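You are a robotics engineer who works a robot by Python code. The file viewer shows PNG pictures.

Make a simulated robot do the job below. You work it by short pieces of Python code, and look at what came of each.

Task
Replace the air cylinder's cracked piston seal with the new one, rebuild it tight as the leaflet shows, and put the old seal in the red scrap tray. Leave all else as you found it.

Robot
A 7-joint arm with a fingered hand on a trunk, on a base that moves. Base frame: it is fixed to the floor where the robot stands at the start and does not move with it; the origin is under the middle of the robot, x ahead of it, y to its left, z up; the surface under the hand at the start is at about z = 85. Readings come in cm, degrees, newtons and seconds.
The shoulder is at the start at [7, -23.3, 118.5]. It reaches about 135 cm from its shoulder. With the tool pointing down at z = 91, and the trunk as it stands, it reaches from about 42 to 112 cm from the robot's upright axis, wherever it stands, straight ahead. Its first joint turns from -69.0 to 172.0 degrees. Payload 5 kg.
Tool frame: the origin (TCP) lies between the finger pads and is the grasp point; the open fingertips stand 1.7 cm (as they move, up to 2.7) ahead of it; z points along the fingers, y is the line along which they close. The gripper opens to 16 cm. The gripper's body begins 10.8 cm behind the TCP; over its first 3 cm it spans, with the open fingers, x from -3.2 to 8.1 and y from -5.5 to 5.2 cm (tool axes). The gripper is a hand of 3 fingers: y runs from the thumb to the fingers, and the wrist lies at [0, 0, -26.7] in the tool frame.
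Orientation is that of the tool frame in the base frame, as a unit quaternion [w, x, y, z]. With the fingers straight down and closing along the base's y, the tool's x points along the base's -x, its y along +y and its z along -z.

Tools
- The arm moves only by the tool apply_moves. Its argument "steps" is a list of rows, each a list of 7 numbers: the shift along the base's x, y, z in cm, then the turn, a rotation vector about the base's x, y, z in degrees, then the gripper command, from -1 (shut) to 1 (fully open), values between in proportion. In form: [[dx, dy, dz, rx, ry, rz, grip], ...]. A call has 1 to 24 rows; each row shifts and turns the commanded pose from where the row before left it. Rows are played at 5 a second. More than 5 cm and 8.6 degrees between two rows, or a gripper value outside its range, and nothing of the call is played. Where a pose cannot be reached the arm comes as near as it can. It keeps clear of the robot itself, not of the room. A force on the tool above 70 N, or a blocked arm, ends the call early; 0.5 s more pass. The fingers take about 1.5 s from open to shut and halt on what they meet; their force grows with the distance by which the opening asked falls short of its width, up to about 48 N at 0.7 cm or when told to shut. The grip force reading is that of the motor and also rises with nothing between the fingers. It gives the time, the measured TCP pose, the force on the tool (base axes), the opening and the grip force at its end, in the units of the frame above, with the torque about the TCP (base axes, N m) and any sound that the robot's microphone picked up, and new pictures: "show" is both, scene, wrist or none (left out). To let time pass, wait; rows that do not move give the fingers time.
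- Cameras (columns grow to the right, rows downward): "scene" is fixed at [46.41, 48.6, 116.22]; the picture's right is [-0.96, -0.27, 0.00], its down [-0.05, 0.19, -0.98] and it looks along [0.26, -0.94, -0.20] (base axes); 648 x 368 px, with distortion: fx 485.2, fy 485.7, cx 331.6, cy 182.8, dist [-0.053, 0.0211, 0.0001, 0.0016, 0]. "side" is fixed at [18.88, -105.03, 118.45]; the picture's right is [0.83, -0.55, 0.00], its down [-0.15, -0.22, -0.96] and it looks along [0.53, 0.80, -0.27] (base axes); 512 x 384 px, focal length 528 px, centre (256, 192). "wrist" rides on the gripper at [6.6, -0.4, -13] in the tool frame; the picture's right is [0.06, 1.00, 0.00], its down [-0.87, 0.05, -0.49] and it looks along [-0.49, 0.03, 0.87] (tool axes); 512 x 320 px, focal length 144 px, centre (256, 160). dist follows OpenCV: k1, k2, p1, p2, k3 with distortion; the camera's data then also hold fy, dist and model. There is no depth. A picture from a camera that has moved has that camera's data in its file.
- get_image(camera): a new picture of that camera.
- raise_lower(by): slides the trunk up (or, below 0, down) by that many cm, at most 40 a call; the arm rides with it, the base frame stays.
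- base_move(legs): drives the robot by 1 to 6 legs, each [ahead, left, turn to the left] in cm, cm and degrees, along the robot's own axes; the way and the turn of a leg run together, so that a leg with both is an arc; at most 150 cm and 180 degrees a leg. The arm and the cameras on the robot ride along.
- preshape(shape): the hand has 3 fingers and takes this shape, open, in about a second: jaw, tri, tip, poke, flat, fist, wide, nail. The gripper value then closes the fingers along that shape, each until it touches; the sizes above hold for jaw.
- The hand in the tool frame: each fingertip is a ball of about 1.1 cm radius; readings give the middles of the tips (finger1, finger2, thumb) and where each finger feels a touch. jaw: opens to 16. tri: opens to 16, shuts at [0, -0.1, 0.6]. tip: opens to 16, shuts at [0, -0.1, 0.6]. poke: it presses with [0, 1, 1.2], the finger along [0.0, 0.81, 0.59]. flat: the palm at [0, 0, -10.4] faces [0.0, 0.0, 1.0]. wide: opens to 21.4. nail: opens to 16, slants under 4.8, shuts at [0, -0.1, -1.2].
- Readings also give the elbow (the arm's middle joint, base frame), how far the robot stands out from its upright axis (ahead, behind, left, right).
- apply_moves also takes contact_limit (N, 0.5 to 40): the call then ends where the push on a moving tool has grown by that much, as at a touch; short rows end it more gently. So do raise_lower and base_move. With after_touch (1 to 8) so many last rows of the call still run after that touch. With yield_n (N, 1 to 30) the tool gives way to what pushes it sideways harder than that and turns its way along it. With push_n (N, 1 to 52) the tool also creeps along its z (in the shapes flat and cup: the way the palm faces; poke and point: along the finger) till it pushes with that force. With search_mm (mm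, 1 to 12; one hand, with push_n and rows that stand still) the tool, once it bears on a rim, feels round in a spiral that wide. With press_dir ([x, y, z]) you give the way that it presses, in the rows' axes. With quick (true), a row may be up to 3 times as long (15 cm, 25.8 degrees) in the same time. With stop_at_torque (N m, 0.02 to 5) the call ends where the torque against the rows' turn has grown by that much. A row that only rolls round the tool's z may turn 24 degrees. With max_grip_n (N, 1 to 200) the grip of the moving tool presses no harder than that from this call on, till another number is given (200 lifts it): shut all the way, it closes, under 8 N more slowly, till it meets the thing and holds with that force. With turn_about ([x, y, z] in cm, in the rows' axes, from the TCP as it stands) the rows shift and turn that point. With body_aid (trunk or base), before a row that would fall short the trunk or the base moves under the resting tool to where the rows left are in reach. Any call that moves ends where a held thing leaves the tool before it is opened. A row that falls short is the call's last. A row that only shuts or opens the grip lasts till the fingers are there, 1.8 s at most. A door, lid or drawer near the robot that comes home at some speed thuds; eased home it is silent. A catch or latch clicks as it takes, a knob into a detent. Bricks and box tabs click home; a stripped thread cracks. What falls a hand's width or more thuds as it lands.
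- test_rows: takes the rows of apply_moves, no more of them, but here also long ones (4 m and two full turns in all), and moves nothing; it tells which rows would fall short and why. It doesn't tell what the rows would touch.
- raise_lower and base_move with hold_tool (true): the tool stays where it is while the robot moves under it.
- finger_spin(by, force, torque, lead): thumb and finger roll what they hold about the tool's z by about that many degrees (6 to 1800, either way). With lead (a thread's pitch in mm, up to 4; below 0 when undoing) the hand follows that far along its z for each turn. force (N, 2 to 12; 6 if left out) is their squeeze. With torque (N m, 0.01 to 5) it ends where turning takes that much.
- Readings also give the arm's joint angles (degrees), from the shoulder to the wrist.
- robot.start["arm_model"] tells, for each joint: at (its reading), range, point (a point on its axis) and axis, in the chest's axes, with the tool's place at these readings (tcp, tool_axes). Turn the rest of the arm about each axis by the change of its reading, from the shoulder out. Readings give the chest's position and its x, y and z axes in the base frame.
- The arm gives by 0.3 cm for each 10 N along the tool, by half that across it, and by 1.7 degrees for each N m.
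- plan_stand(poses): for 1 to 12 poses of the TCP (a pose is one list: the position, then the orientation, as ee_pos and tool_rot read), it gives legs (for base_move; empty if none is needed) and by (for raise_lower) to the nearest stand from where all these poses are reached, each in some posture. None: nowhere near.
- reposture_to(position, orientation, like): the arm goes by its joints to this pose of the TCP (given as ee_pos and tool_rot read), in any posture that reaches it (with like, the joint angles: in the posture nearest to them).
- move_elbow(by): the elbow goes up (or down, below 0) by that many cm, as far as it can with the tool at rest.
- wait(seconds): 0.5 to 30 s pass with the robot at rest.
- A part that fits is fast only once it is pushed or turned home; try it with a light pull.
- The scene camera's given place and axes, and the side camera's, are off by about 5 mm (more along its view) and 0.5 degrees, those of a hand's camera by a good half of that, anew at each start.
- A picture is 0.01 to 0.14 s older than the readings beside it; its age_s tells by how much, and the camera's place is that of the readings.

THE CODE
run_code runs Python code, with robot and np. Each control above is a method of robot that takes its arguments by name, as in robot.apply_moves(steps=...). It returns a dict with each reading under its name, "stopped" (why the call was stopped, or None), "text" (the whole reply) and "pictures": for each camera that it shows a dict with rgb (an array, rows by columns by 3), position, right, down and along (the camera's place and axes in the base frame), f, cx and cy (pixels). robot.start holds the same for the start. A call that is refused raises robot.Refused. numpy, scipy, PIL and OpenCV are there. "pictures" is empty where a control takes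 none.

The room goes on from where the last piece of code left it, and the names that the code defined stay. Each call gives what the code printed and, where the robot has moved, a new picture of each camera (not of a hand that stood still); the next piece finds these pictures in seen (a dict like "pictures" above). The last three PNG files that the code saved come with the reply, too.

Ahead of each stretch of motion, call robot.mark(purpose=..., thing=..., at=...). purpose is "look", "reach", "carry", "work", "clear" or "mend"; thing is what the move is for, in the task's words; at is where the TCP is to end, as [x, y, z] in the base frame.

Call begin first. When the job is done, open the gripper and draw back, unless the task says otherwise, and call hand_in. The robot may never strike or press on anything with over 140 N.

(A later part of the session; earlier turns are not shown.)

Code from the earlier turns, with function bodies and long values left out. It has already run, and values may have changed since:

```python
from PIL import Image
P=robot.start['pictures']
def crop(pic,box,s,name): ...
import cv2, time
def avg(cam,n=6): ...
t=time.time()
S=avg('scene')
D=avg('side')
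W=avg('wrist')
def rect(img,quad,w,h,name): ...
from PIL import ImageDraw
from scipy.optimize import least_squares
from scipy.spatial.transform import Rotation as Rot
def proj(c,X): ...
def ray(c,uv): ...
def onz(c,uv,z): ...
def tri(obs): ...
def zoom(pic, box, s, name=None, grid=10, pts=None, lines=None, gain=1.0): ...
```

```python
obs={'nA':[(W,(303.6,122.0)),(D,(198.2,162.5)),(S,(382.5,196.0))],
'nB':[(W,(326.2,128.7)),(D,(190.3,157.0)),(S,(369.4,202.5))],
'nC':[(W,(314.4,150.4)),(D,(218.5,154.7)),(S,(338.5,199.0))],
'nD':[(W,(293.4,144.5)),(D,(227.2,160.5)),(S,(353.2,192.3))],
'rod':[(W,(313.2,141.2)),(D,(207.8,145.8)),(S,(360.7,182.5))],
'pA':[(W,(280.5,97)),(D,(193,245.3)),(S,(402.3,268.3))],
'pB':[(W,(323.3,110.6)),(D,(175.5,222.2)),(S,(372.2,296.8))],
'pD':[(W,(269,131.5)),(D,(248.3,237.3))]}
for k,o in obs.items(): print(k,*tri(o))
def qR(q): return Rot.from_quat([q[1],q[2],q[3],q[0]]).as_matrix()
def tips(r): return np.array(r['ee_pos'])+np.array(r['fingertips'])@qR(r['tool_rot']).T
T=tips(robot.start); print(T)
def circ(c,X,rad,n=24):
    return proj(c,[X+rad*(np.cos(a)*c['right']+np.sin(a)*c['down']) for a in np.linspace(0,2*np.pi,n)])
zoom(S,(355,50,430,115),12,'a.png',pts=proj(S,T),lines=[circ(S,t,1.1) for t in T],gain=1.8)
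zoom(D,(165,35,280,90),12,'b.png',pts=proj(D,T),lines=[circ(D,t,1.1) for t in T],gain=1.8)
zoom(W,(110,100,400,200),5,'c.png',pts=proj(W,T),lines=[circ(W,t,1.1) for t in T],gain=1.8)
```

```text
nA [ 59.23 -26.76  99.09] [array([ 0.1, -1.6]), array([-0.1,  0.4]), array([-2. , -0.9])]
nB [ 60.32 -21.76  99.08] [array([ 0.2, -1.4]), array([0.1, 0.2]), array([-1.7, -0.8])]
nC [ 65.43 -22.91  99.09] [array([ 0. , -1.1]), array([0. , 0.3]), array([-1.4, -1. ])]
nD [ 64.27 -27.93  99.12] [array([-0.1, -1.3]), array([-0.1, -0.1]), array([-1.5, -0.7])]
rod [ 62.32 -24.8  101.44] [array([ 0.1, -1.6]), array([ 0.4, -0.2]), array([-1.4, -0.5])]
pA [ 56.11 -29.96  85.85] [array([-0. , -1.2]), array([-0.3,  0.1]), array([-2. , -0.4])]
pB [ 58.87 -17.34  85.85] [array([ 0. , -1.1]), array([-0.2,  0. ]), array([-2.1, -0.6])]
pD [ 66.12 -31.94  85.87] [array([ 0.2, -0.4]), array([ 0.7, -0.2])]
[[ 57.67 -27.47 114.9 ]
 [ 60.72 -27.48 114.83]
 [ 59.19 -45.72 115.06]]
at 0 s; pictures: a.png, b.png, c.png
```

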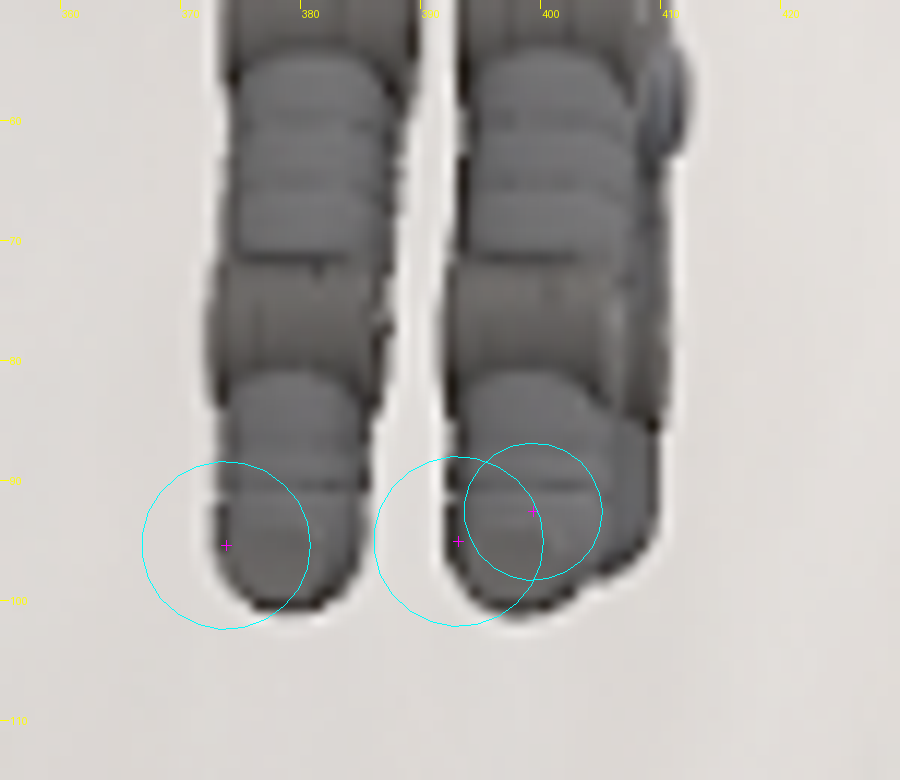

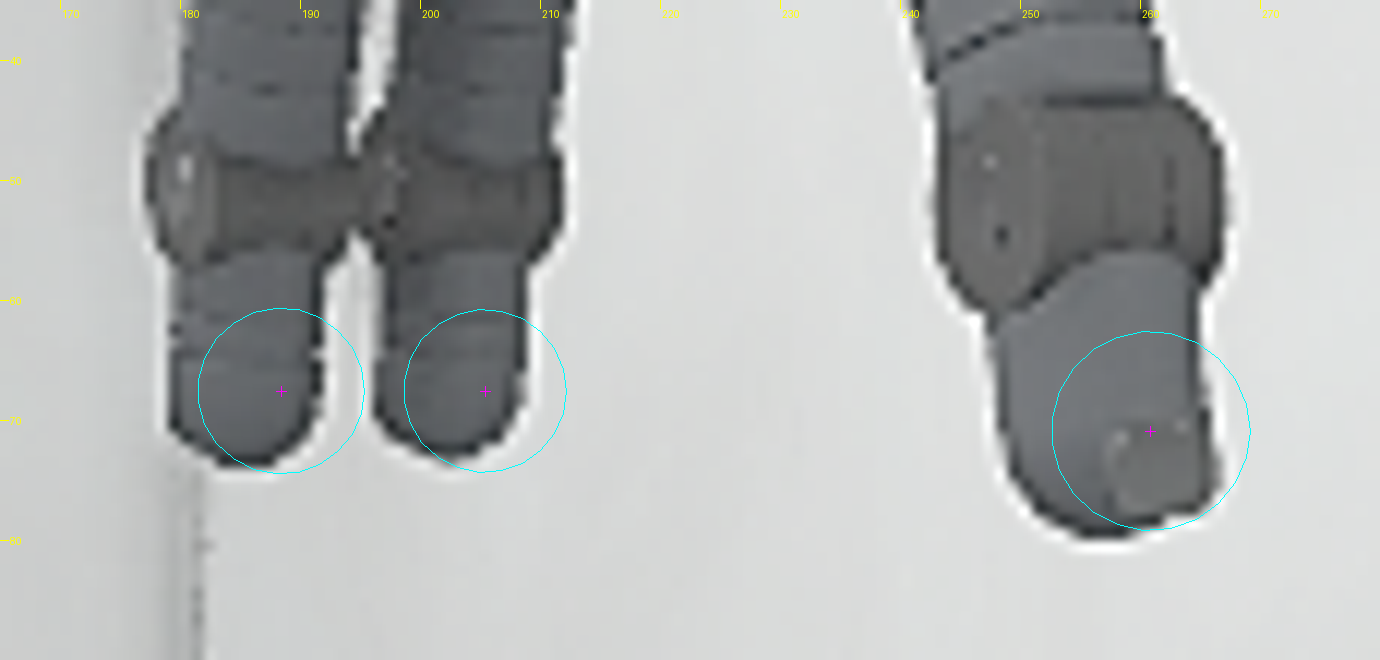

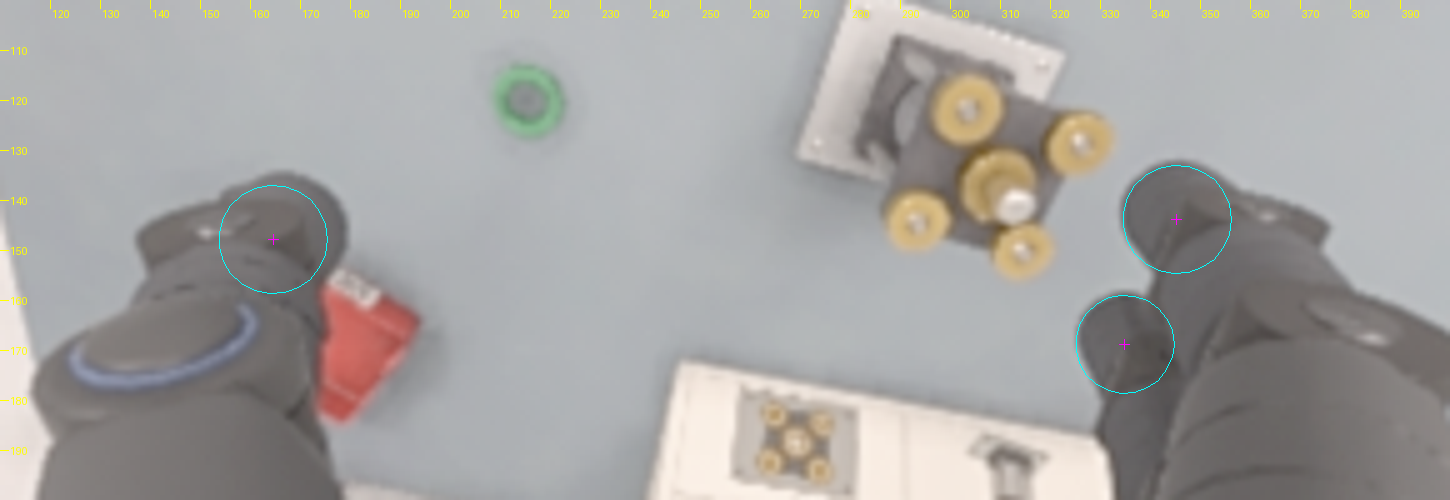

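```python
S0,D0=dict(S),dict(D)
def adj(c,p,local=True):
    B=np.c_[c['right'],c['down'],c['along']]
    B2=B@Rot.from_rotvec(np.radians(p[3:6])).as_matrix()
    q=dict(c); q['position']=np.array(c['position'])+B@p[:3]; q['right'],q['down'],q['along']=B2.T; return q
names=['cx','cy','yaw','a','znut','zrod','px','py','zp','hb','zb','zc0','zc1']
g0=dict(cx=62.3,cy=-24.85,yaw=-12.8,a=2.58,znut=99.1,zrod=101.4,px=5.1,py=6.4,zp=85.8,hb=3.35,zb=87.8,zc0=96,zc1=97.8)
sg={'A':(-1,-1),'B':(-1,1),'C':(1,1),'D':(1,-1)}
def L(g,u,v,z):
    t=np.radians(g['yaw']); return np.array([g['cx']+u*np.cos(t)-v*np.sin(t),g['cy']+u*np.sin(t)+v*np.cos(t),z])
def mp(g,k):
    if k=='rod': return L(g,0,0,g['zrod'])
    s=sg[k[-1]]; t=k[:-1]
    if t=='n': return L(g,s[0]*g['a'],s[1]*g['a'],g['znut'])
    if t=='p': return L(g,s[0]*g['px'],s[1]*g['py'],g['zp'])
    z={'b0':g['zp'],'b1':g['zb'],'c0':g['zc0'],'c1':g['zc1']}[t]
    return L(g,s[0]*g['hb'],s[1]*g['hb'],z)
O=[] # (camera kind, picture, key or 3D point, uv, sigma)
for k,o in obs.items():
    for c,uv in o: O.append(('w' if c is W else 's' if c is S else 'd',c,k,uv,0.4))
O+=[('s',S,'pC',(313.6,283.8),.4),('s',S,'b0C',(331.7,278.7),.4),('s',S,'b0B',(370.7,286.5),.4),('s',S,'b0A',(387.3,272),.6),
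('s',S,'b1C',(331.5,266.8),.5),('s',S,'b1B',(370.8,273.6),.5),('s',S,'b1A',(387.4,260.3),.5),
('s',S,'c0C',(331,219.6),.4),('s',S,'c0B',(372,225.3),.4),('s',S,'c0A',(389,214.5),.4),('s',S,'c1B',(372.2,213.2),.6),('s',S,'c1A',(389.2,203.3),.6),
('d',D,'b0A',(196.8,237),.4),('d',D,'b0D',(234,232.2),.4),('d',D,'b0B',(187.2,224.8),.6),('d',D,'b1A',(196.4,225.6),.5),('d',D,'b1D',(234,221),.5),('d',D,'b1B',(187,215),.5),
('d',D,'c0A',(195,183),.4),('d',D,'c0D',(234,179),.4),('d',D,'c0B',(185.2,174.3),.5),('d',D,'c1A',(194.6,172.2),.6),('d',D,'c1D',(233.8,168.6),.6)]
O+=[('s',S,T[1],(379.2,94.6),.4),('s',S,T[0],(398.3,94.6),.4),('d',D,T[0],(185.5,67.4),.4),('d',D,T[1],(202.4,67.1),.4),('d',D,T[2],(257,71.8),1.),
('w',W,T[0],(344.5,142.8),.8),('w',W,T[1],(334.3,168.0),.8)]
cal={'s':np.zeros(6),'d':np.zeros(6),'w':np.zeros(6)}; G=dict(g0)
def solve(show=True):
    global G
    def un(x): return {'s':x[:6],'d':x[6:12],'w':x[12:18]},dict(zip(names,x[18:]))
    def res(x):
        c,g=un(x); r=[]
        for kind,pic,k,uv,s in O:
            X=mp(g,k) if isinstance(k,str) else k(g) if callable(k) else k
            r+=list((proj(adj(pic,c[kind]),X)[0]-uv)/s)
        for kk,sc in (('s',1),('d',1),('w',.6)): r+=list(c[kk]/(sc*np.array([.4,.4,.7,.4,.4,.4])))
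        r+=[(g[n]-g0[n])/5 for n in names]
        for f in EX: r.append(f(g))
        return np.array(r)
    s=least_squares(res,np.r_[cal['s'],cal['d'],cal['w'],[G.get(n,g0[n]) for n in names]],loss='soft_l1')
    c,G=un(s.x); cal.update(c)
    sd=np.sqrt(np.diag(np.linalg.inv(s.jac.T@s.jac)))
    if show:
        print(cal); print({n:(round(G[n],2),round(e,2)) for n,e in zip(names,sd[18:])}); print('rms',np.sqrt(np.mean(s.fun**2)))
    return s
EX=[]
s=solve()
def C(pic,kind): return adj(pic,cal[kind])
Sc,Dc,Wc=C(S,'s'),C(D,'d'),C(W,'w')
def ring(c,P,r,n=32): return proj(c,[np.array(P)+r*np.array([np.cos(a),np.sin(a),0]) for a in np.linspace(0,2*np.pi,n)])
def wire(c,g):
    Ls=[]
    for t in ('p','b1','c0','c1'): Ls.append(proj(c,[mp(g,t+k) for k in 'ABCDA']))
    for k in 'ABCD':
        n=mp(g,'n'+k); Ls+= [ring(c,n,1.3),ring(c,n-[0,0,1.0],1.3)]
    Ls+=[ring(c,mp(g,'rod'),.7),ring(c,L(g,0,0,g['znut']+.2),1.5),ring(c,L(g,0,0,g['zb']+.4),2.3),ring(c,L(g,0,0,g['zb']),2.55),ring(c,L(g,0,0,g['zc0']-.5),2.55)]
    return Ls
zoom(S,(305,170,410,305),10,'a.png',lines=wire(Sc,G))
zoom(D,(168,135,258,255),10,'b.png',lines=wire(Dc,G))
print('table',[onz(Wc,uv,85.1) for uv in [(150,0),(480,122),(80,0),(415,183),(200,200)]])
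print('table s',[onz(Sc,uv,85.1) for uv in [(507,214),(314,192),(405,367),(0,312)]])
print('leaflet',[onz(Sc,uv,85.1) for uv in [(111,336),(281,241)]])
print('tray',[onz(Dc,uv,85.1) for uv in [(414,280),(435,315),(511,317)]], 'seal',tri([(Dc,(294.3,272.3)),(Wc,(215.7,120.1))]))
```

```text
{'s': array([-0.43, -0.  ,  0.1 , -0.05, -0.28, -0.01]), 'd': array([ 0.41, -0.06, -0.16, -0.12, -0.  ,  0.17]), 'w': array([ 0.03,  0.1 , -0.14, -0.11, -0.13, -0.02])}
{'cx': (np.float64(62.84), np.float64(0.06)), 'cy': (np.float64(-24.65), np.float64(0.1)), 'yaw': (np.float64(-12.31), np.float64(0.27)), 'a': (np.float64(2.61), np.float64(0.02)), 'znut': (np.float64(98.91), np.float64(0.1)), 'zrod': (np.float64(101.27), np.float64(0.1)), 'px': (np.float64(5.01), np.float64(0.04)), 'py': (np.float64(6.49), np.float64(0.06)), 'zp': (np.float64(85.75), np.float64(0.17)), 'hb': (np.float64(3.45), np.float64(0.03)), 'zb': (np.float64(87.9), np.float64(0.16)), 'zc0': (np.float64(95.67), np.float64(0.12)), 'zc1': (np.float64(97.56), np.float64(0.11))}
rms 0.5404806352802315
table [array([ 39.46, -60.31,  85.1 ]), array([59.73, 31.09, 85.1 ]), array([ 40.39, -75.19,  85.1 ]), array([83.31, 25.6 , 85.1 ]), array([ 97.4 , -57.14,  85.1 ])]
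table s [array([ 36.63, -74.84,  85.1 ]), array([ 90.58, -86.24,  85.1 ]), array([52.36, -1.11, 85.1 ]), array([109.26,   1.57,  85.1 ])]
leaflet [array([89.3 ,  2.46, 85.1 ]), array([ 82.75, -39.89,  85.1 ])]
tray [array([ 77.67, -59.23,  85.1 ]), array([ 71.68, -67.66,  85.1 ]), array([ 79.21, -73.37,  85.1 ])] seal (array([ 64.06, -48.15,  85.6 ]), [array([-0.3,  0.1]), array([-0.1,  0.1])])
at 0 s; pictures: a.png, b.png
```

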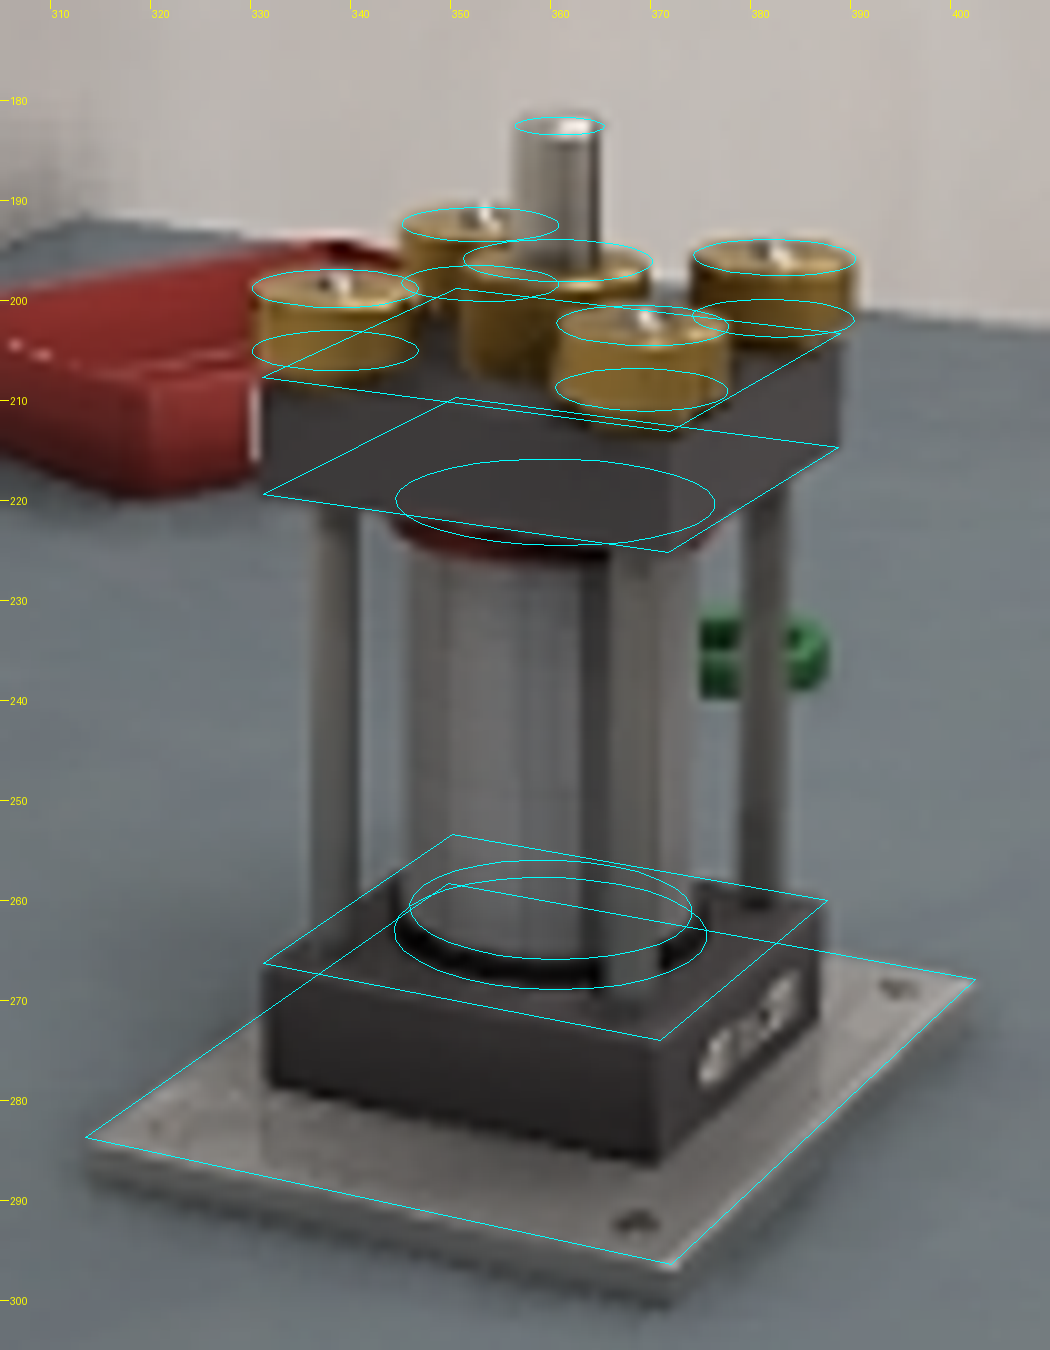

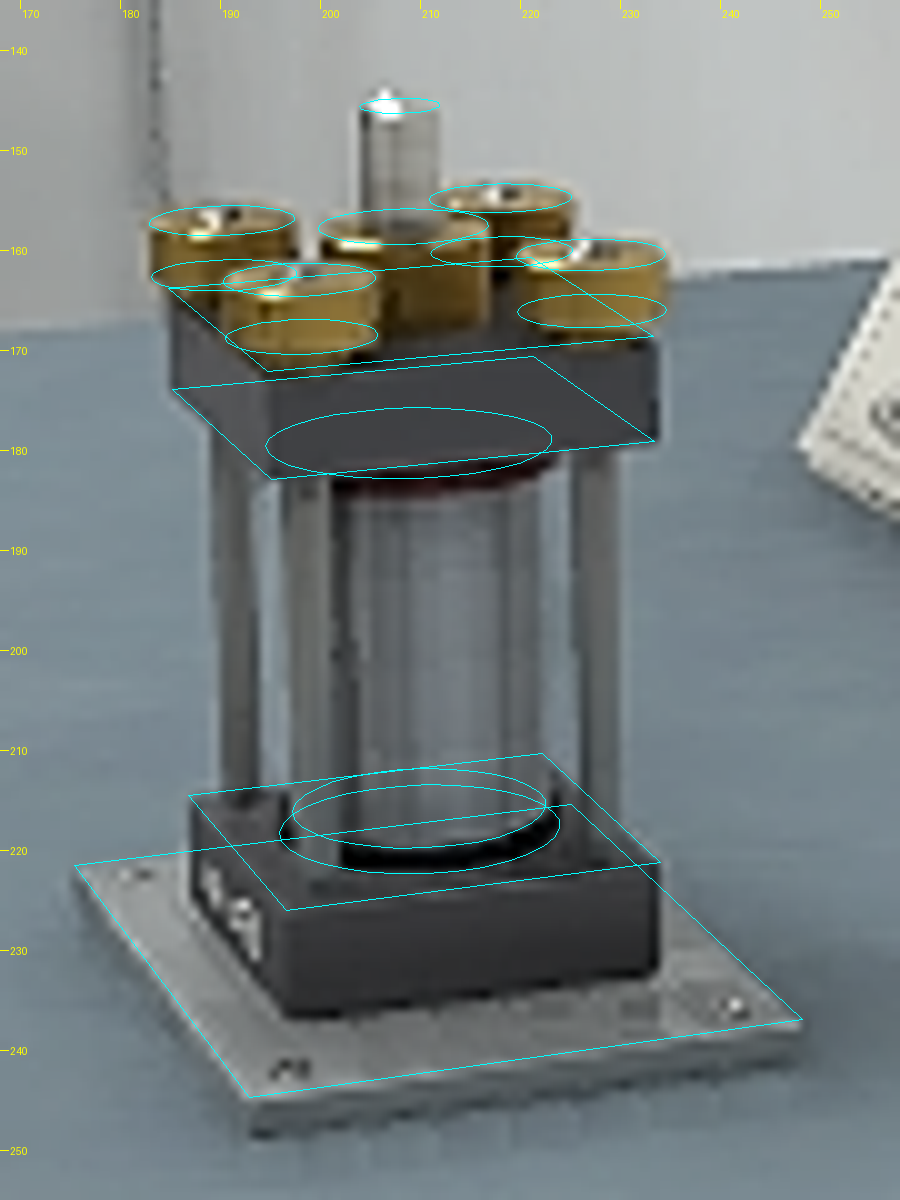

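```python
R0=np.array([[-1,0,0],[0,1,0],[0,0,-1.]])
def Ry(psi): return Rot.from_euler('z',psi,degrees=True).as_matrix()@R0
st={'r':robot.start,'g':1.0}
LOG=[]
def note(r,quiet=False):
    st['r']=r; LOG.append({k:v for k,v in r.items() if k!='pictures'})
    if not quiet:
        Rm=qR(r['tool_rot']); e=Rot.from_matrix(Rm@R0.T).as_euler('ZYX',degrees=True)
        print('t',r['time'],'pos',r['ee_pos'],'ypr',np.round(e,1),'F',r['force'],'M',r['torque'],'w',r['gripper_width'],'ff',r['finger_force'],'STOP:',r['stopped'])
        extra=[l for l in r['text'].split('\n') if l.split(':')[0] not in ('time','ee_pos','tool_rot','force','torque','gripper_width','finger_force','shape','joint angles','elbow','trunk travel left (down, up)','robot x, y, heading','stands out','chest position','chest axes')]
        print('   ',' | '.join(extra))
    return r
def pos(): return np.array(st['r']['ee_pos'],float)
def rot(): return qR(st['r']['tool_rot'])
def gw(w): return float(np.clip(w/8-1,-1,1))
def path_rows(wps,R=None,g=None,v=4.0,blend=2.0,rspan=(0,1),gspan=(0,1),vend=None,wmax=8.0):
    # smooth path from the present pose through waypoints (rounded corners), eased at both ends
    P=[pos()]+[np.array(p,float) for p in wps]
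    pts=[P[0]]
    for i in range(1,len(P)-1):
        a,b,c=P[i-1],P[i],P[i+1]; la,lc=np.linalg.norm(b-a),np.linalg.norm(c-b)
        if la<1e-6 or lc<1e-6: continue
        d=min(blend,la*(.5 if i>1 else 1),lc*(.5 if i<len(P)-2 else 1)); p0=b+(a-b)/la*d; p2=b+(c-b)/lc*d
        for t in np.linspace(0,1,9): pts.append((1-t)**2*p0+2*t*(1-t)*b+t*t*p2)
    pts.append(P[-1]); pts=np.array(pts); sl=np.r_[0,np.cumsum(np.linalg.norm(np.diff(pts,axis=0),axis=1))]; sl+=np.arange(len(sl))*1e-9
    rv=np.zeros(3) if R is None else np.degrees(Rot.from_matrix(R@rot().T).as_rotvec())
    g1=st['g'] if g is None else g
    for n in range(1,80):
        w=np.array([min(1,(i+1)/2.5,(n-i)/3.) for i in range(n)]); f=np.r_[0,np.cumsum(w)/w.sum()]
        fr=np.clip((f-rspan[0])/(rspan[1]-rspan[0]),0,1)
        if np.diff(f).max()*sl[-1]<=v and np.diff(fr).max()*np.linalg.norm(rv)<=wmax: break
    Q=np.c_[[np.interp(f*sl[-1],sl,pts[:,k]) for k in range(3)]].T
    fg=np.clip((f-gspan[0])/(gspan[1]-gspan[0]),0,1)
    return [list(Q[i+1]-Q[i])+list(rv*(fr[i+1]-fr[i]))+[st['g']+(g1-st['g'])*fg[i+1]] for i in range(n)]
def play(rows,quiet=False,**kw):
    rows=[[float(x) for x in r] for r in rows]
    for i in range(0,len(rows),24):
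        ch=rows[i:i+24]; r=robot.apply_moves(steps=ch,**kw); st['g']=ch[-1][6]; note(r,quiet)
        if r['stopped']: break
    return r
def go(wps,R=None,g=None,v=4.0,blend=2.0,rspan=(0,1),gspan=(0,1),**kw):
    return play(path_rows(wps,R,g,v,blend,rspan,gspan),**kw)
PSI={'A':G['yaw']+45,'C':G['yaw']+45,'B':G['yaw']-45,'D':G['yaw']-45}
nA=mp(G,'nA'); tgt=[nA[0],nA[1],103.5]
rows=path_rows([tgt],Ry(PSI['A']),gw(4.6))
print(robot.test_rows(steps=[[float(x) for x in r] for r in rows])['text'])
robot.mark(purpose='reach',thing='first tie-rod nut',at=[nA[0],nA[1],99.1])
note(robot.preshape(shape='tip'))
go([tgt],Ry(PSI['A']),gw(4.6))
print(st['r']['joint angles'])
```

```text
every row is in reach
fingertips at the last pose, as now bent (base frame): [[53.4, -19.8, 102.8], [55.9, -18.1, 102.8], [64.5, -34.3, 103.1]]
t 0.9 pos [59.18, -36.49, 115.57] ypr [0.  0.1 0.1] F [0.7, 0.3, -0.1] M [-0.06, 0.01, -0.02] w 15.97 ff 0.1 STOP: None
    fingertips: [[1.54, 9.01, 0.66], [-1.51, 9.0, 0.73], [0.02, -9.24, 0.5]]
t 3.3 pos [59.55, -26.45, 103.54] ypr [32.4 -0.1  0.1] F [-0.1, 0.0, 0.6] M [0.0, 0.02, -0.02] w 3.99 ff 0.1 STOP: None
    fingertips: [[1.5, 2.7, 0.58], [-1.47, 2.66, 0.54], [-0.02, -3.0, 0.32]] | joints allow a turn about the tool's z of: [130.0, -210.0]
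[-33.3, 138.2, 43.8, 127.7, -63.5, 28.8, 43.5]
at 4 s; pictures: scene, wrist, side
```

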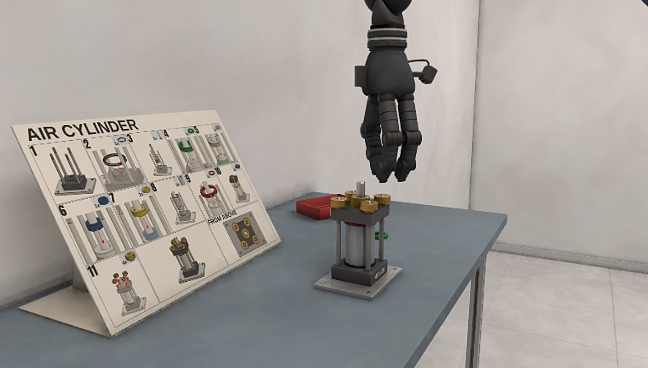

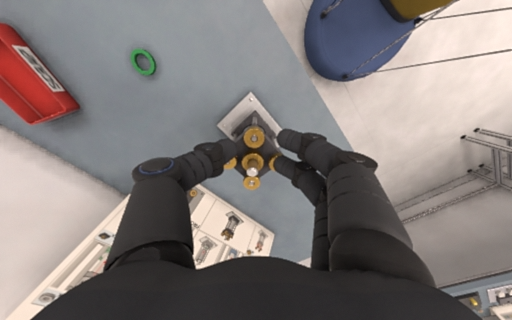

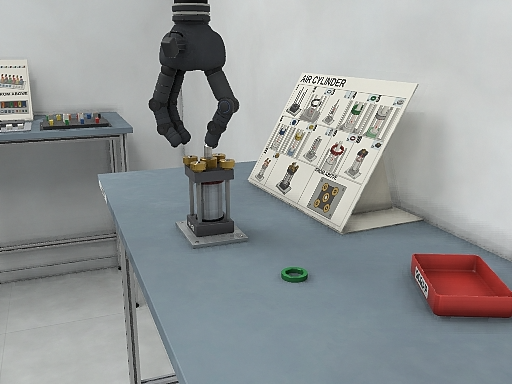

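```python
print(st['r']['text'])
r1=robot.wait(seconds=0.5) if False else st['r']
S1,D1,W1=avg('scene',3),avg('side',3),avg('wrist',3)
T1=tips(r1)
Sc,Dc,Wc=C(S1,'s'),C(D1,'d'),C(W1,'w')
zoom(S1,(325,85,445,230),8,'a.png',pts=proj(Sc,T1),lines=[circ(Sc,t,1.1) for t in T1],gain=1.8)
zoom(D1,(135,30,255,190),8,'b.png',pts=proj(Dc,T1),lines=[circ(Dc,t,1.1) for t in T1],gain=1.8)
zoom(W1,(195,85,320,200),10,'c.png',pts=proj(Wc,[mp(G,k) for k in ('nA','nB','nC','nD','rod','pA','pB','pD')]),lines=[circ(Wc,t,1.1) for t in T1],gain=1.5)
```

```text
time: 3.3
ee_pos: [59.55, -26.45, 103.54]
tool_rot: [0.001, -0.279, 0.96, 0.001]
force: [-0.1, 0.0, 0.6]
torque: [0.0, 0.02, -0.02]
gripper_width: 3.99
finger_force: 0.1
shape: tip
fingertips: [[1.5, 2.7, 0.58], [-1.47, 2.66, 0.54], [-0.02, -3.0, 0.32]]
joint angles: [-33.3, 138.2, 43.8, 127.7, -63.5, 28.8, 43.5]
elbow: [32.97, -59.03, 153.32]
joints allow a turn about the tool's z of: [130.0, -210.0]
trunk travel left (down, up): [-57.5, 36.5]
robot x, y, heading: [-0.01, 0.06, -0.2]
stands out: [65.3, 28.0, 28.0, 69.2]
chest position: [0.45, -0.43, 118.51]
chest axes: [[1.0, 0.0001, -0.0033], [-0.0001, 1.0, 0.0042], [0.0033, -0.0042, 1.0]]
at 4 s; pictures: a.png, b.png, c.png
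```

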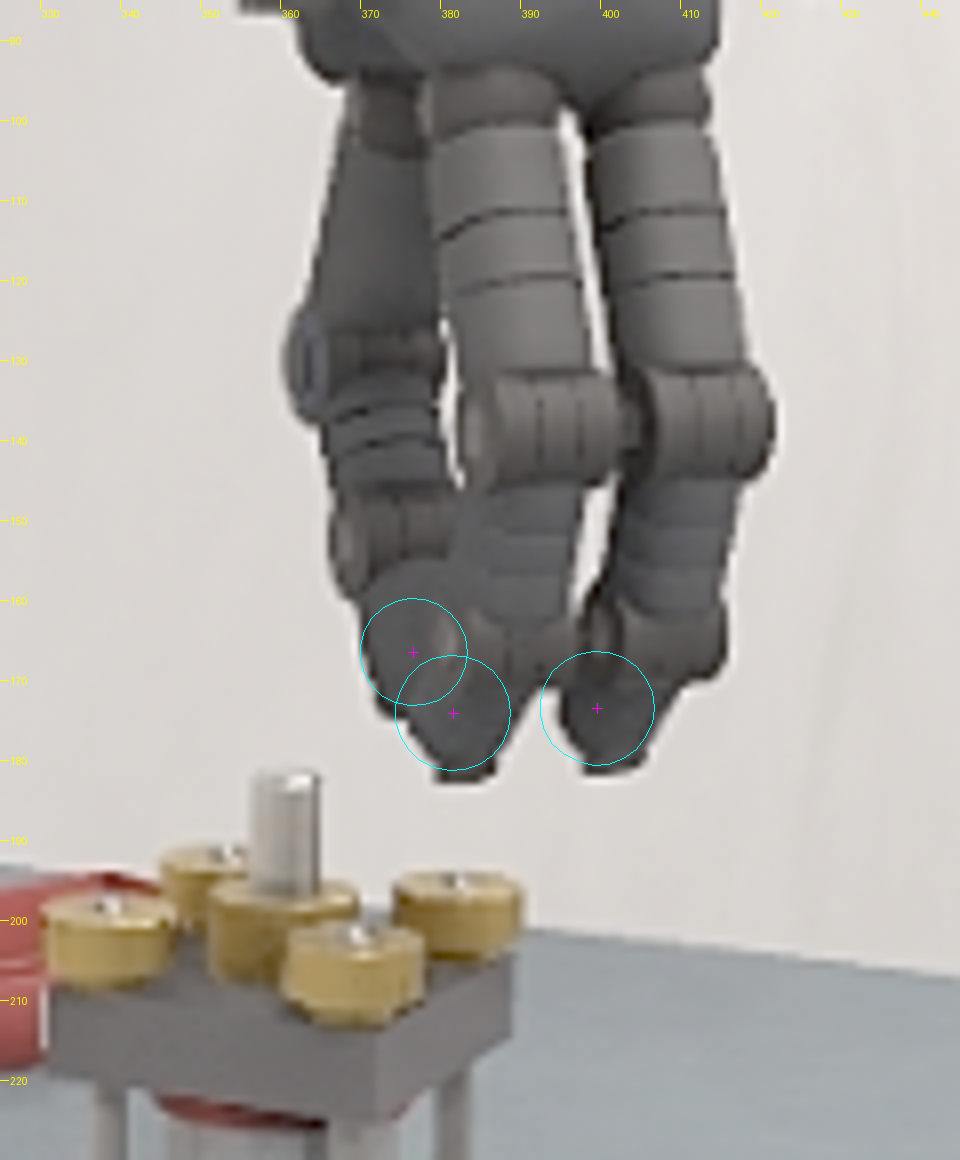

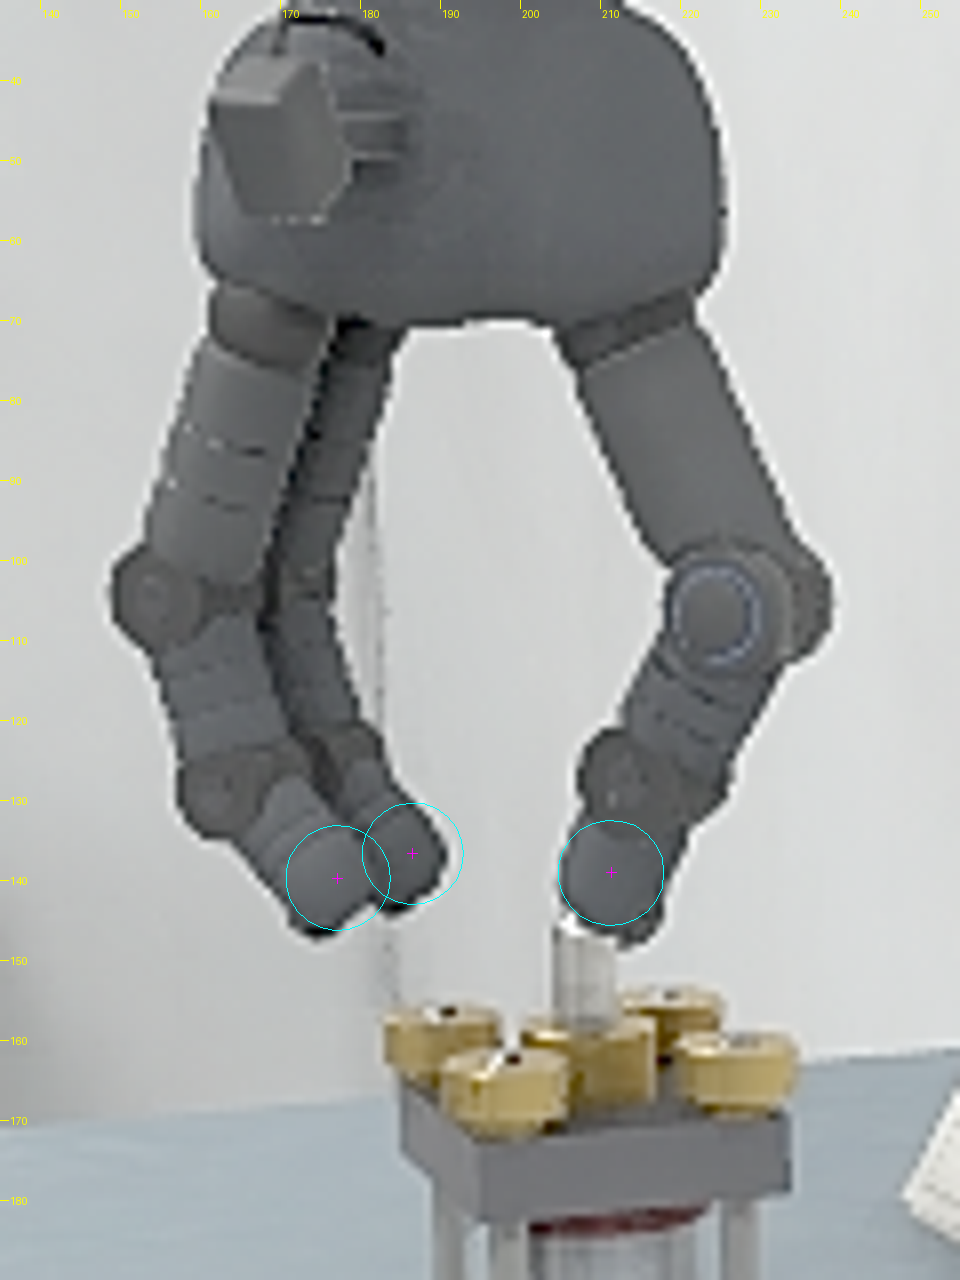

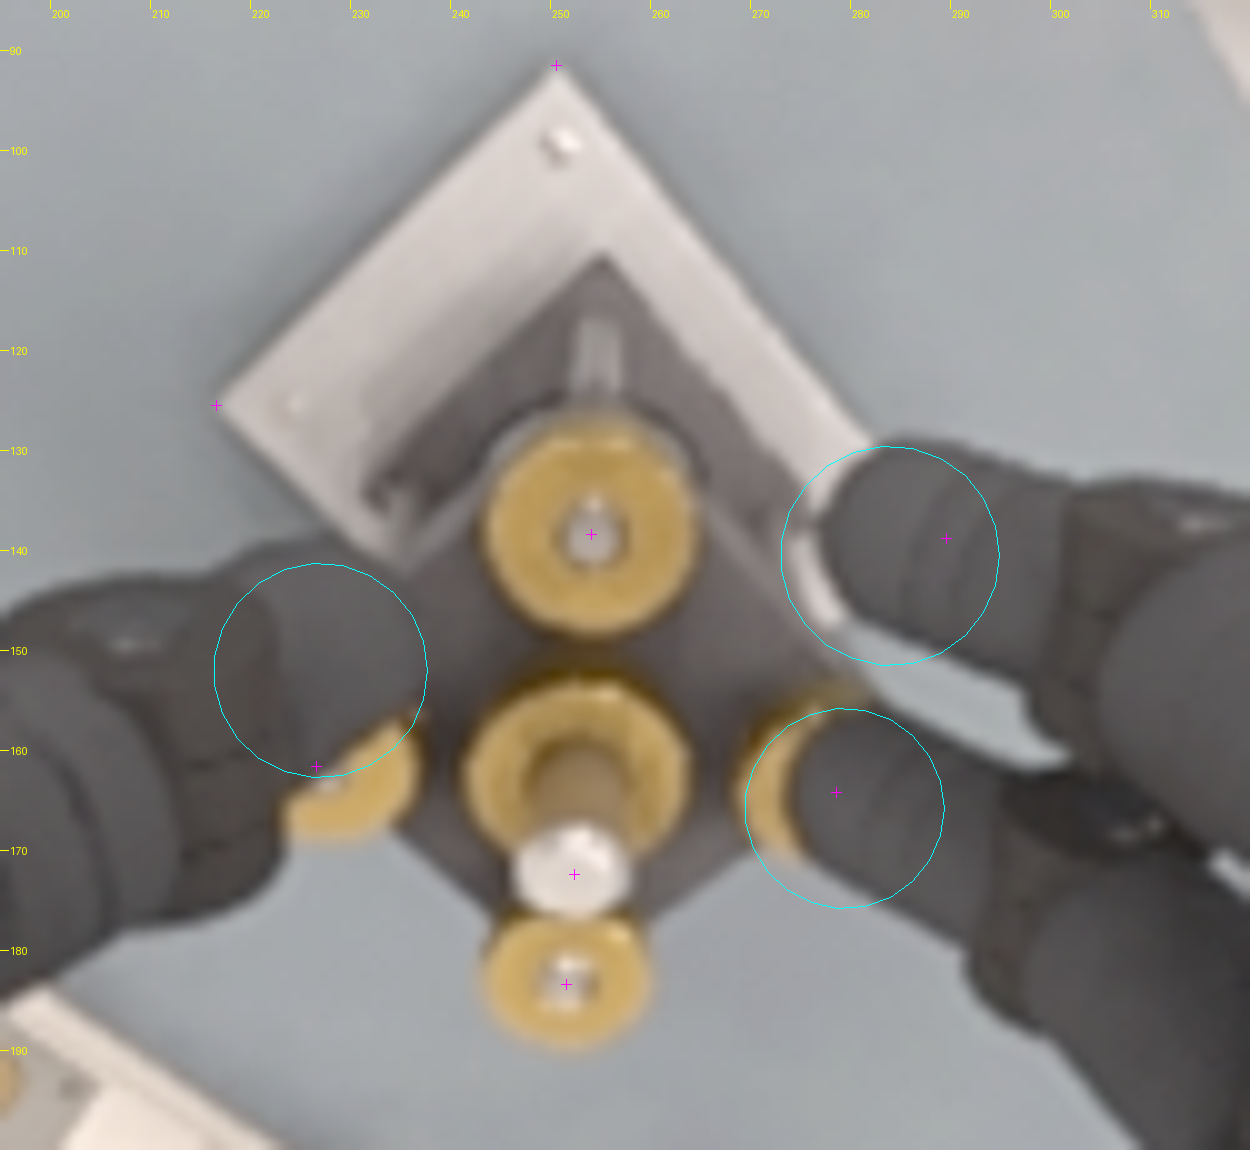

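```python
x=robot.get_image(camera='wrist'); print(x.keys()); print(x.get('text'))
print([m for m in dir(robot) if not m.startswith('_')])
print(W1['position'],W1['right'],W1['down'],W1['along'])
O+=[('w',W1,'nA',(254.0,138.3),.3),('w',W1,'nC',(251.7,183.2),.3),('w',W1,'rod',(252.3,172.0),.3),('w',W1,'pA',(250.7,91.2),.5),('w',W1,'pD',(216.6,125.2),.5),('w',W1,'b0A',(255.2,110),.6)]
s=solve()
zoom(W1,(100,100,400,290),5,'c.png',gain=2.0)
```

```text
dict_keys(['stopped', 'text', 'taken', 'pictures'])
taken
['Refused', 'start']
[ 54.04 -30.5  116.32] [-0.59  0.81  0.  ] [0.7  0.51 0.49] [ 0.4   0.29 -0.87]
{'s': array([-0.43, -0.01,  0.14, -0.05, -0.27, -0.01]), 'd': array([ 0.41, -0.05, -0.18, -0.12,  0.01,  0.15]), 'w': array([ 0.03,  0.12, -0.17, -0.09, -0.18, -0.07])}
{'cx': (np.float64(62.84), np.float64(0.06)), 'cy': (np.float64(-24.69), np.float64(0.08)), 'yaw': (np.float64(-12.3), np.float64(0.24)), 'a': (np.float64(2.61), np.float64(0.02)), 'znut': (np.float64(98.91), np.float64(0.09)), 'zrod': (np.float64(101.26), np.float64(0.09)), 'px': (np.float64(5.0), np.float64(0.04)), 'py': (np.float64(6.51), np.float64(0.05)), 'zp': (np.float64(85.76), np.float64(0.16)), 'hb': (np.float64(3.45), np.float64(0.03)), 'zb': (np.float64(87.9), np.float64(0.16)), 'zc0': (np.float64(95.67), np.float64(0.11)), 'zc1': (np.float64(97.56), np.float64(0.11))}
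rms 0.533620899250211
at 4 s; pictures: c.png
```

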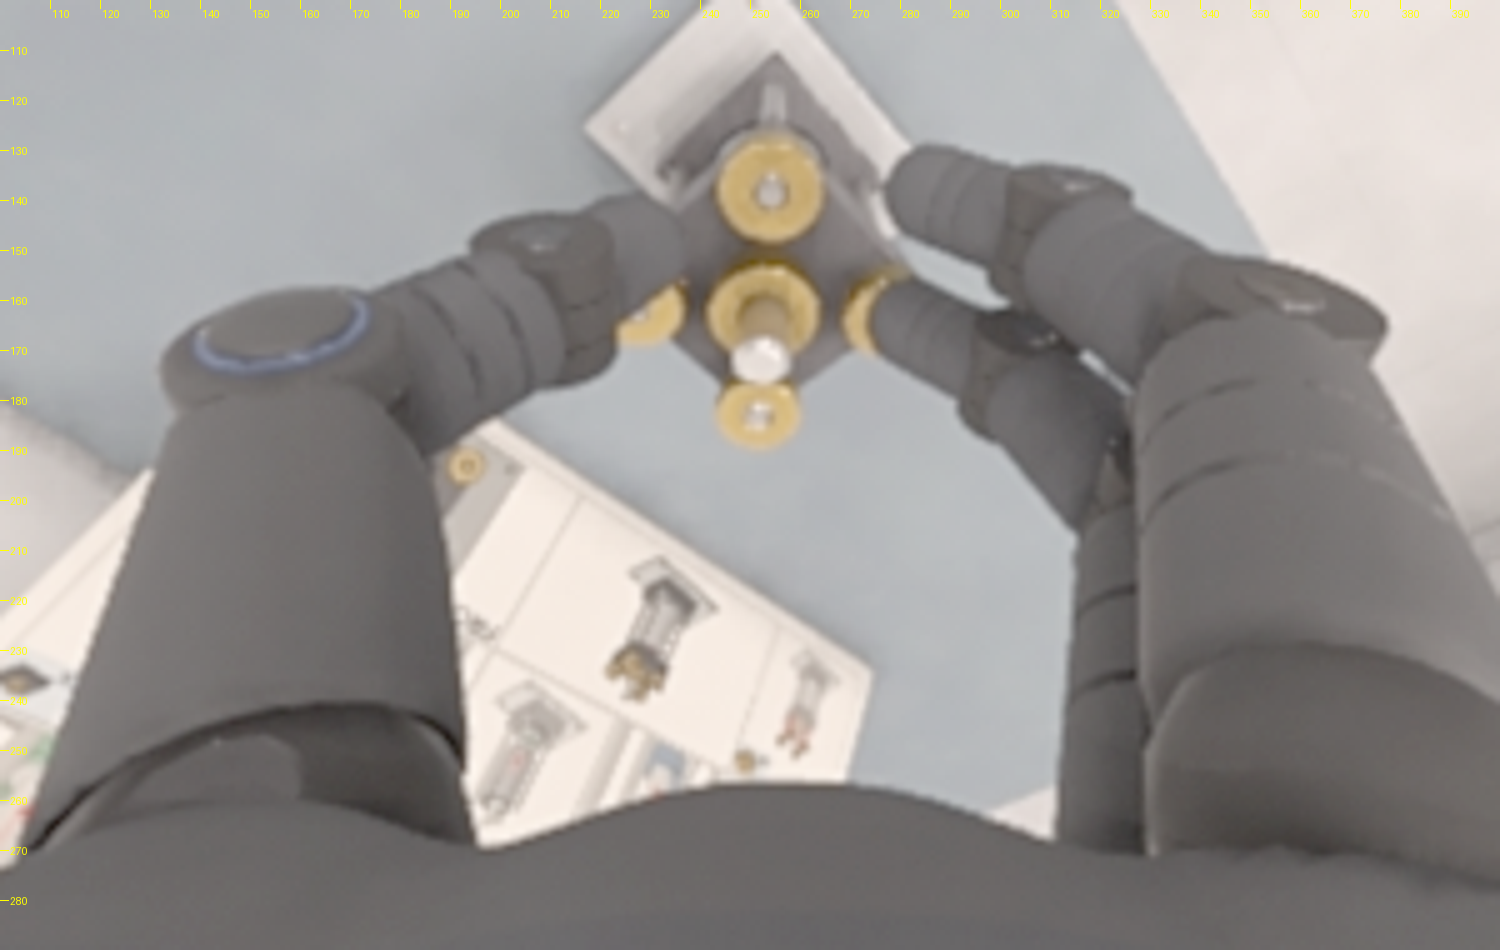

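```python
r=note(robot.wait(seconds=0.5))
T1=tips(r); Sc,Dc,Wc=C(S1,'s'),C(D1,'d'),C(W1,'w')
zoom(S1,(355,140,425,195),14,'a.png',pts=proj(Sc,T1),lines=[circ(Sc,t,.95) for t in T1],gain=2.2)
zoom(D1,(150,110,235,160),14,'b.png',pts=proj(Dc,T1),lines=[circ(Dc,t,.95) for t in T1],gain=2.2)
zoom(W1,(195,115,320,195),10,'c.png',pts=proj(Wc,T1),lines=[circ(Wc,t,.95) for t in T1],gain=1.8)
```

```text
t 4.0 pos [59.55, -26.46, 103.53] ypr [32.4 -0.1  0.1] F [-1.1, -0.2, 0.5] M [0.03, 0.0, -0.04] w 4.59 ff 0.0 STOP: None
    mean force: [0.04, 0.12, -0.56] | fingertips: [[1.53, 3.41, 0.63], [-1.49, 3.36, 0.56], [0.04, -3.43, 0.51]]
at 4 s; pictures: scene, wrist, side, a.png, b.png, c.png
```

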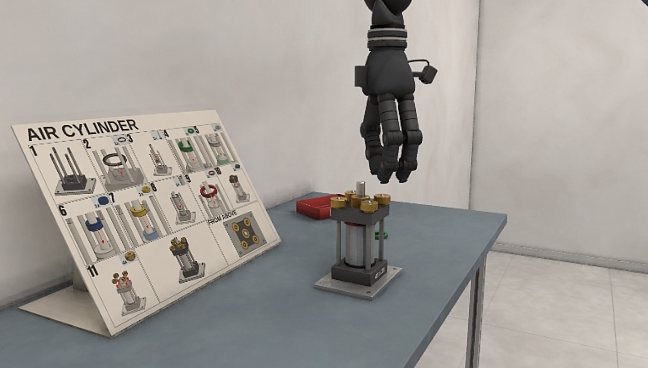

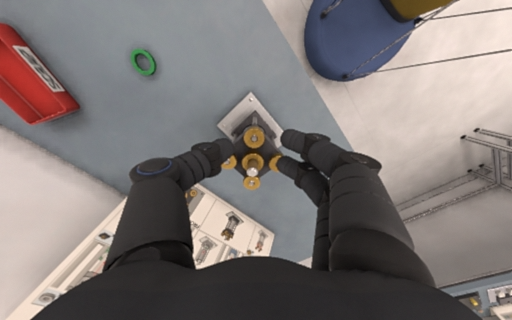

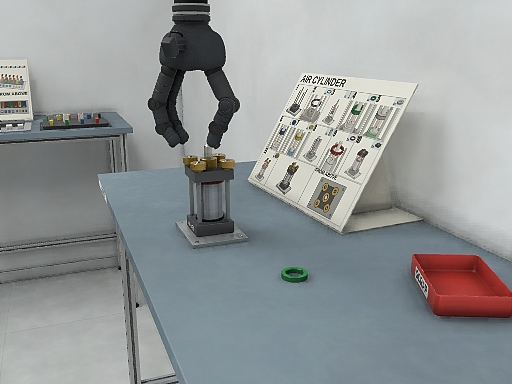

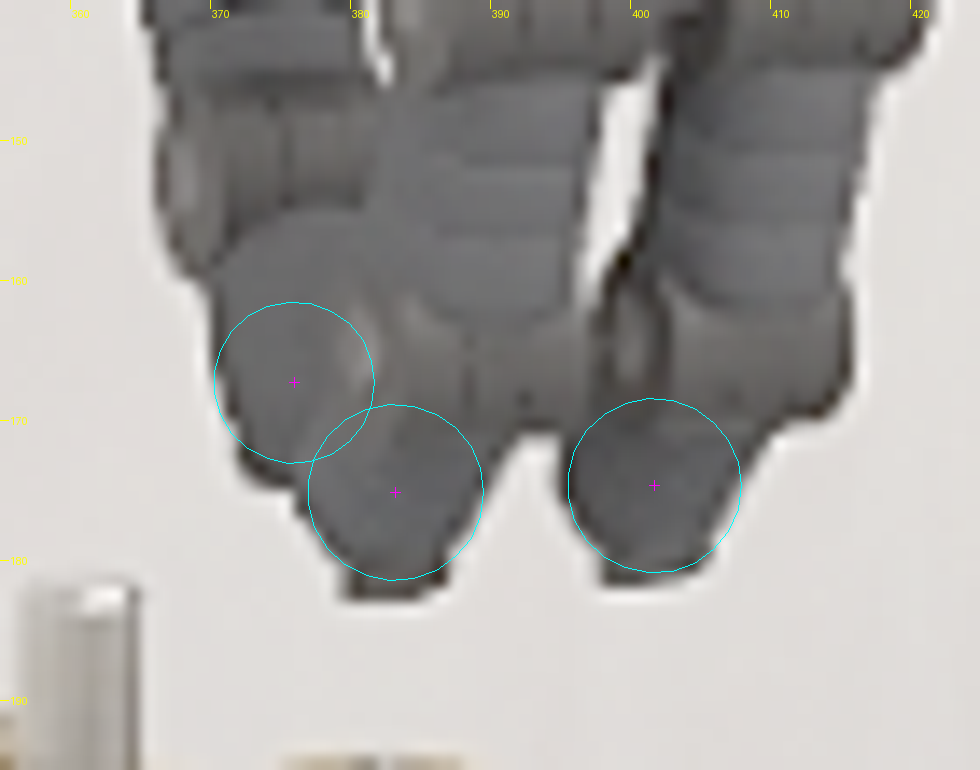

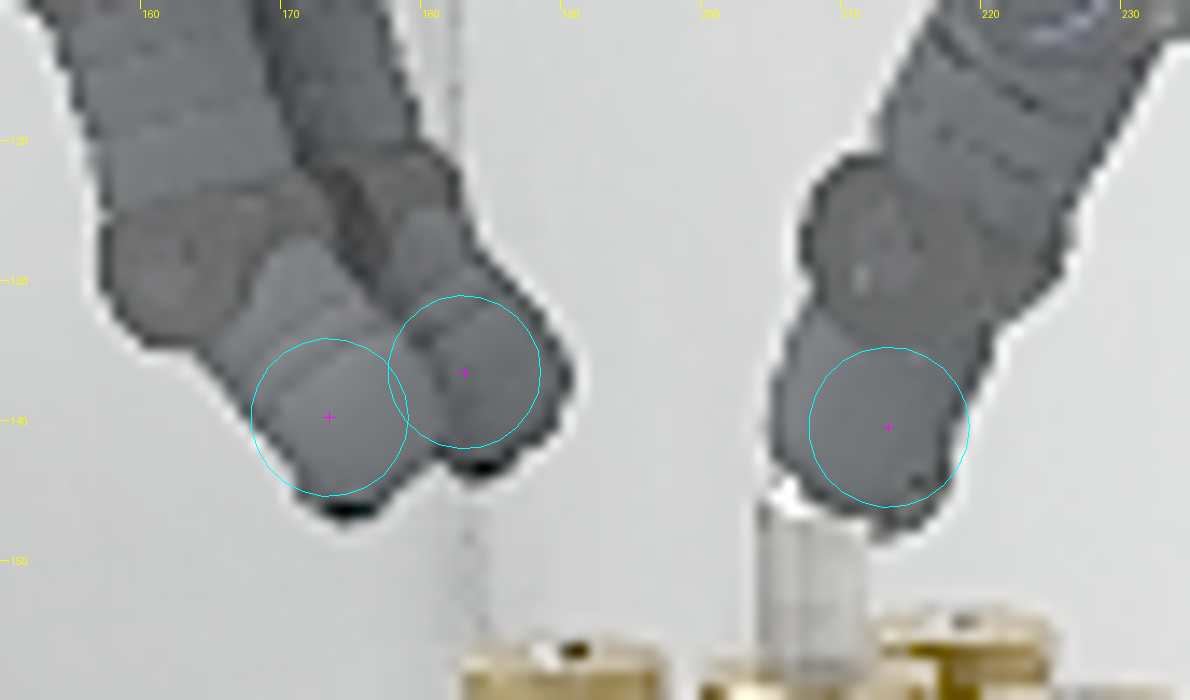

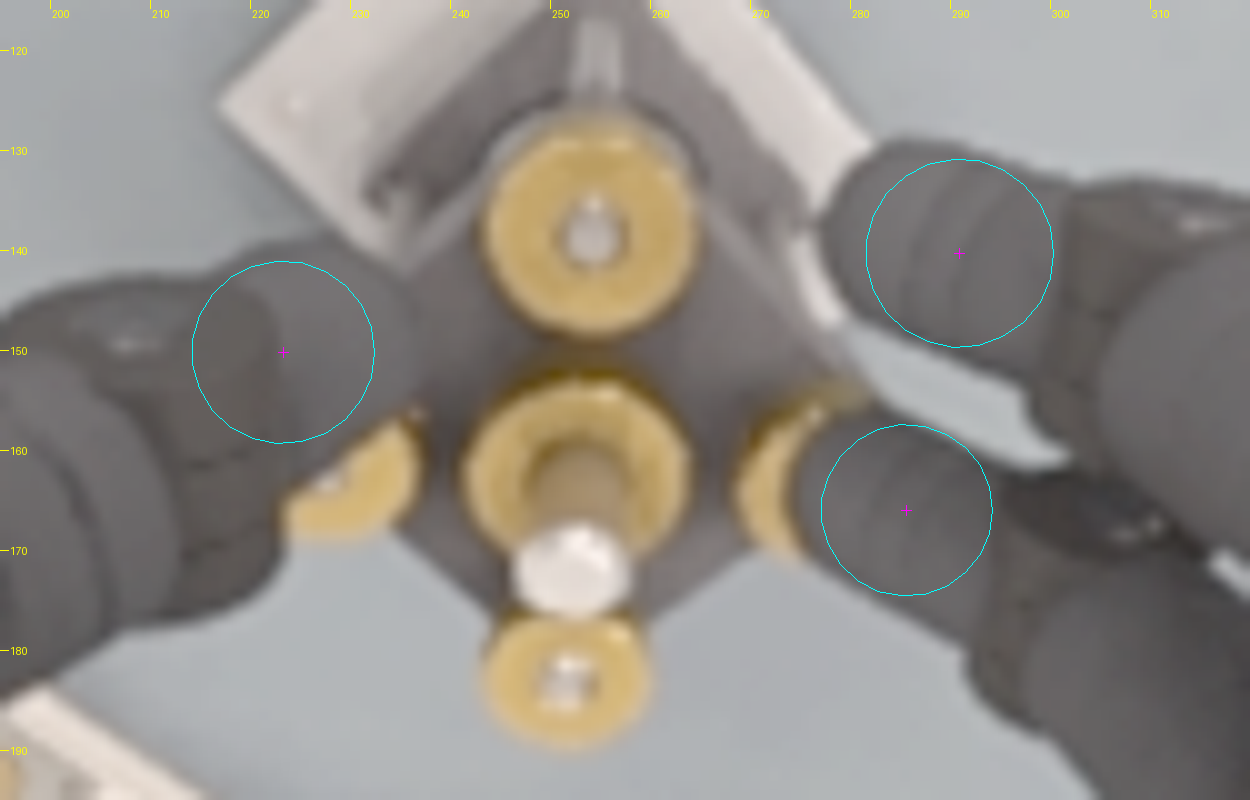

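```python
S1,D1,W1=seen['scene'],seen['side'],seen['wrist']
Sc,Dc,Wc=C(S1,'s'),C(D1,'d'),C(W1,'w')
zoom(S1,(355,140,425,195),14,'a.png',pts=proj(Sc,T1),lines=[circ(Sc,t,1.0) for t in T1],gain=2.2)
zoom(D1,(150,110,235,160),14,'b.png',pts=proj(Dc,T1),lines=[circ(Dc,t,1.0) for t in T1],gain=2.2)
zoom(W1,(195,115,320,195),10,'c.png',pts=proj(Wc,T1),lines=[circ(Wc,t,1.0) for t in T1],gain=1.8)
```

```text
at 4 s; pictures: a.png, b.png, c.png
```

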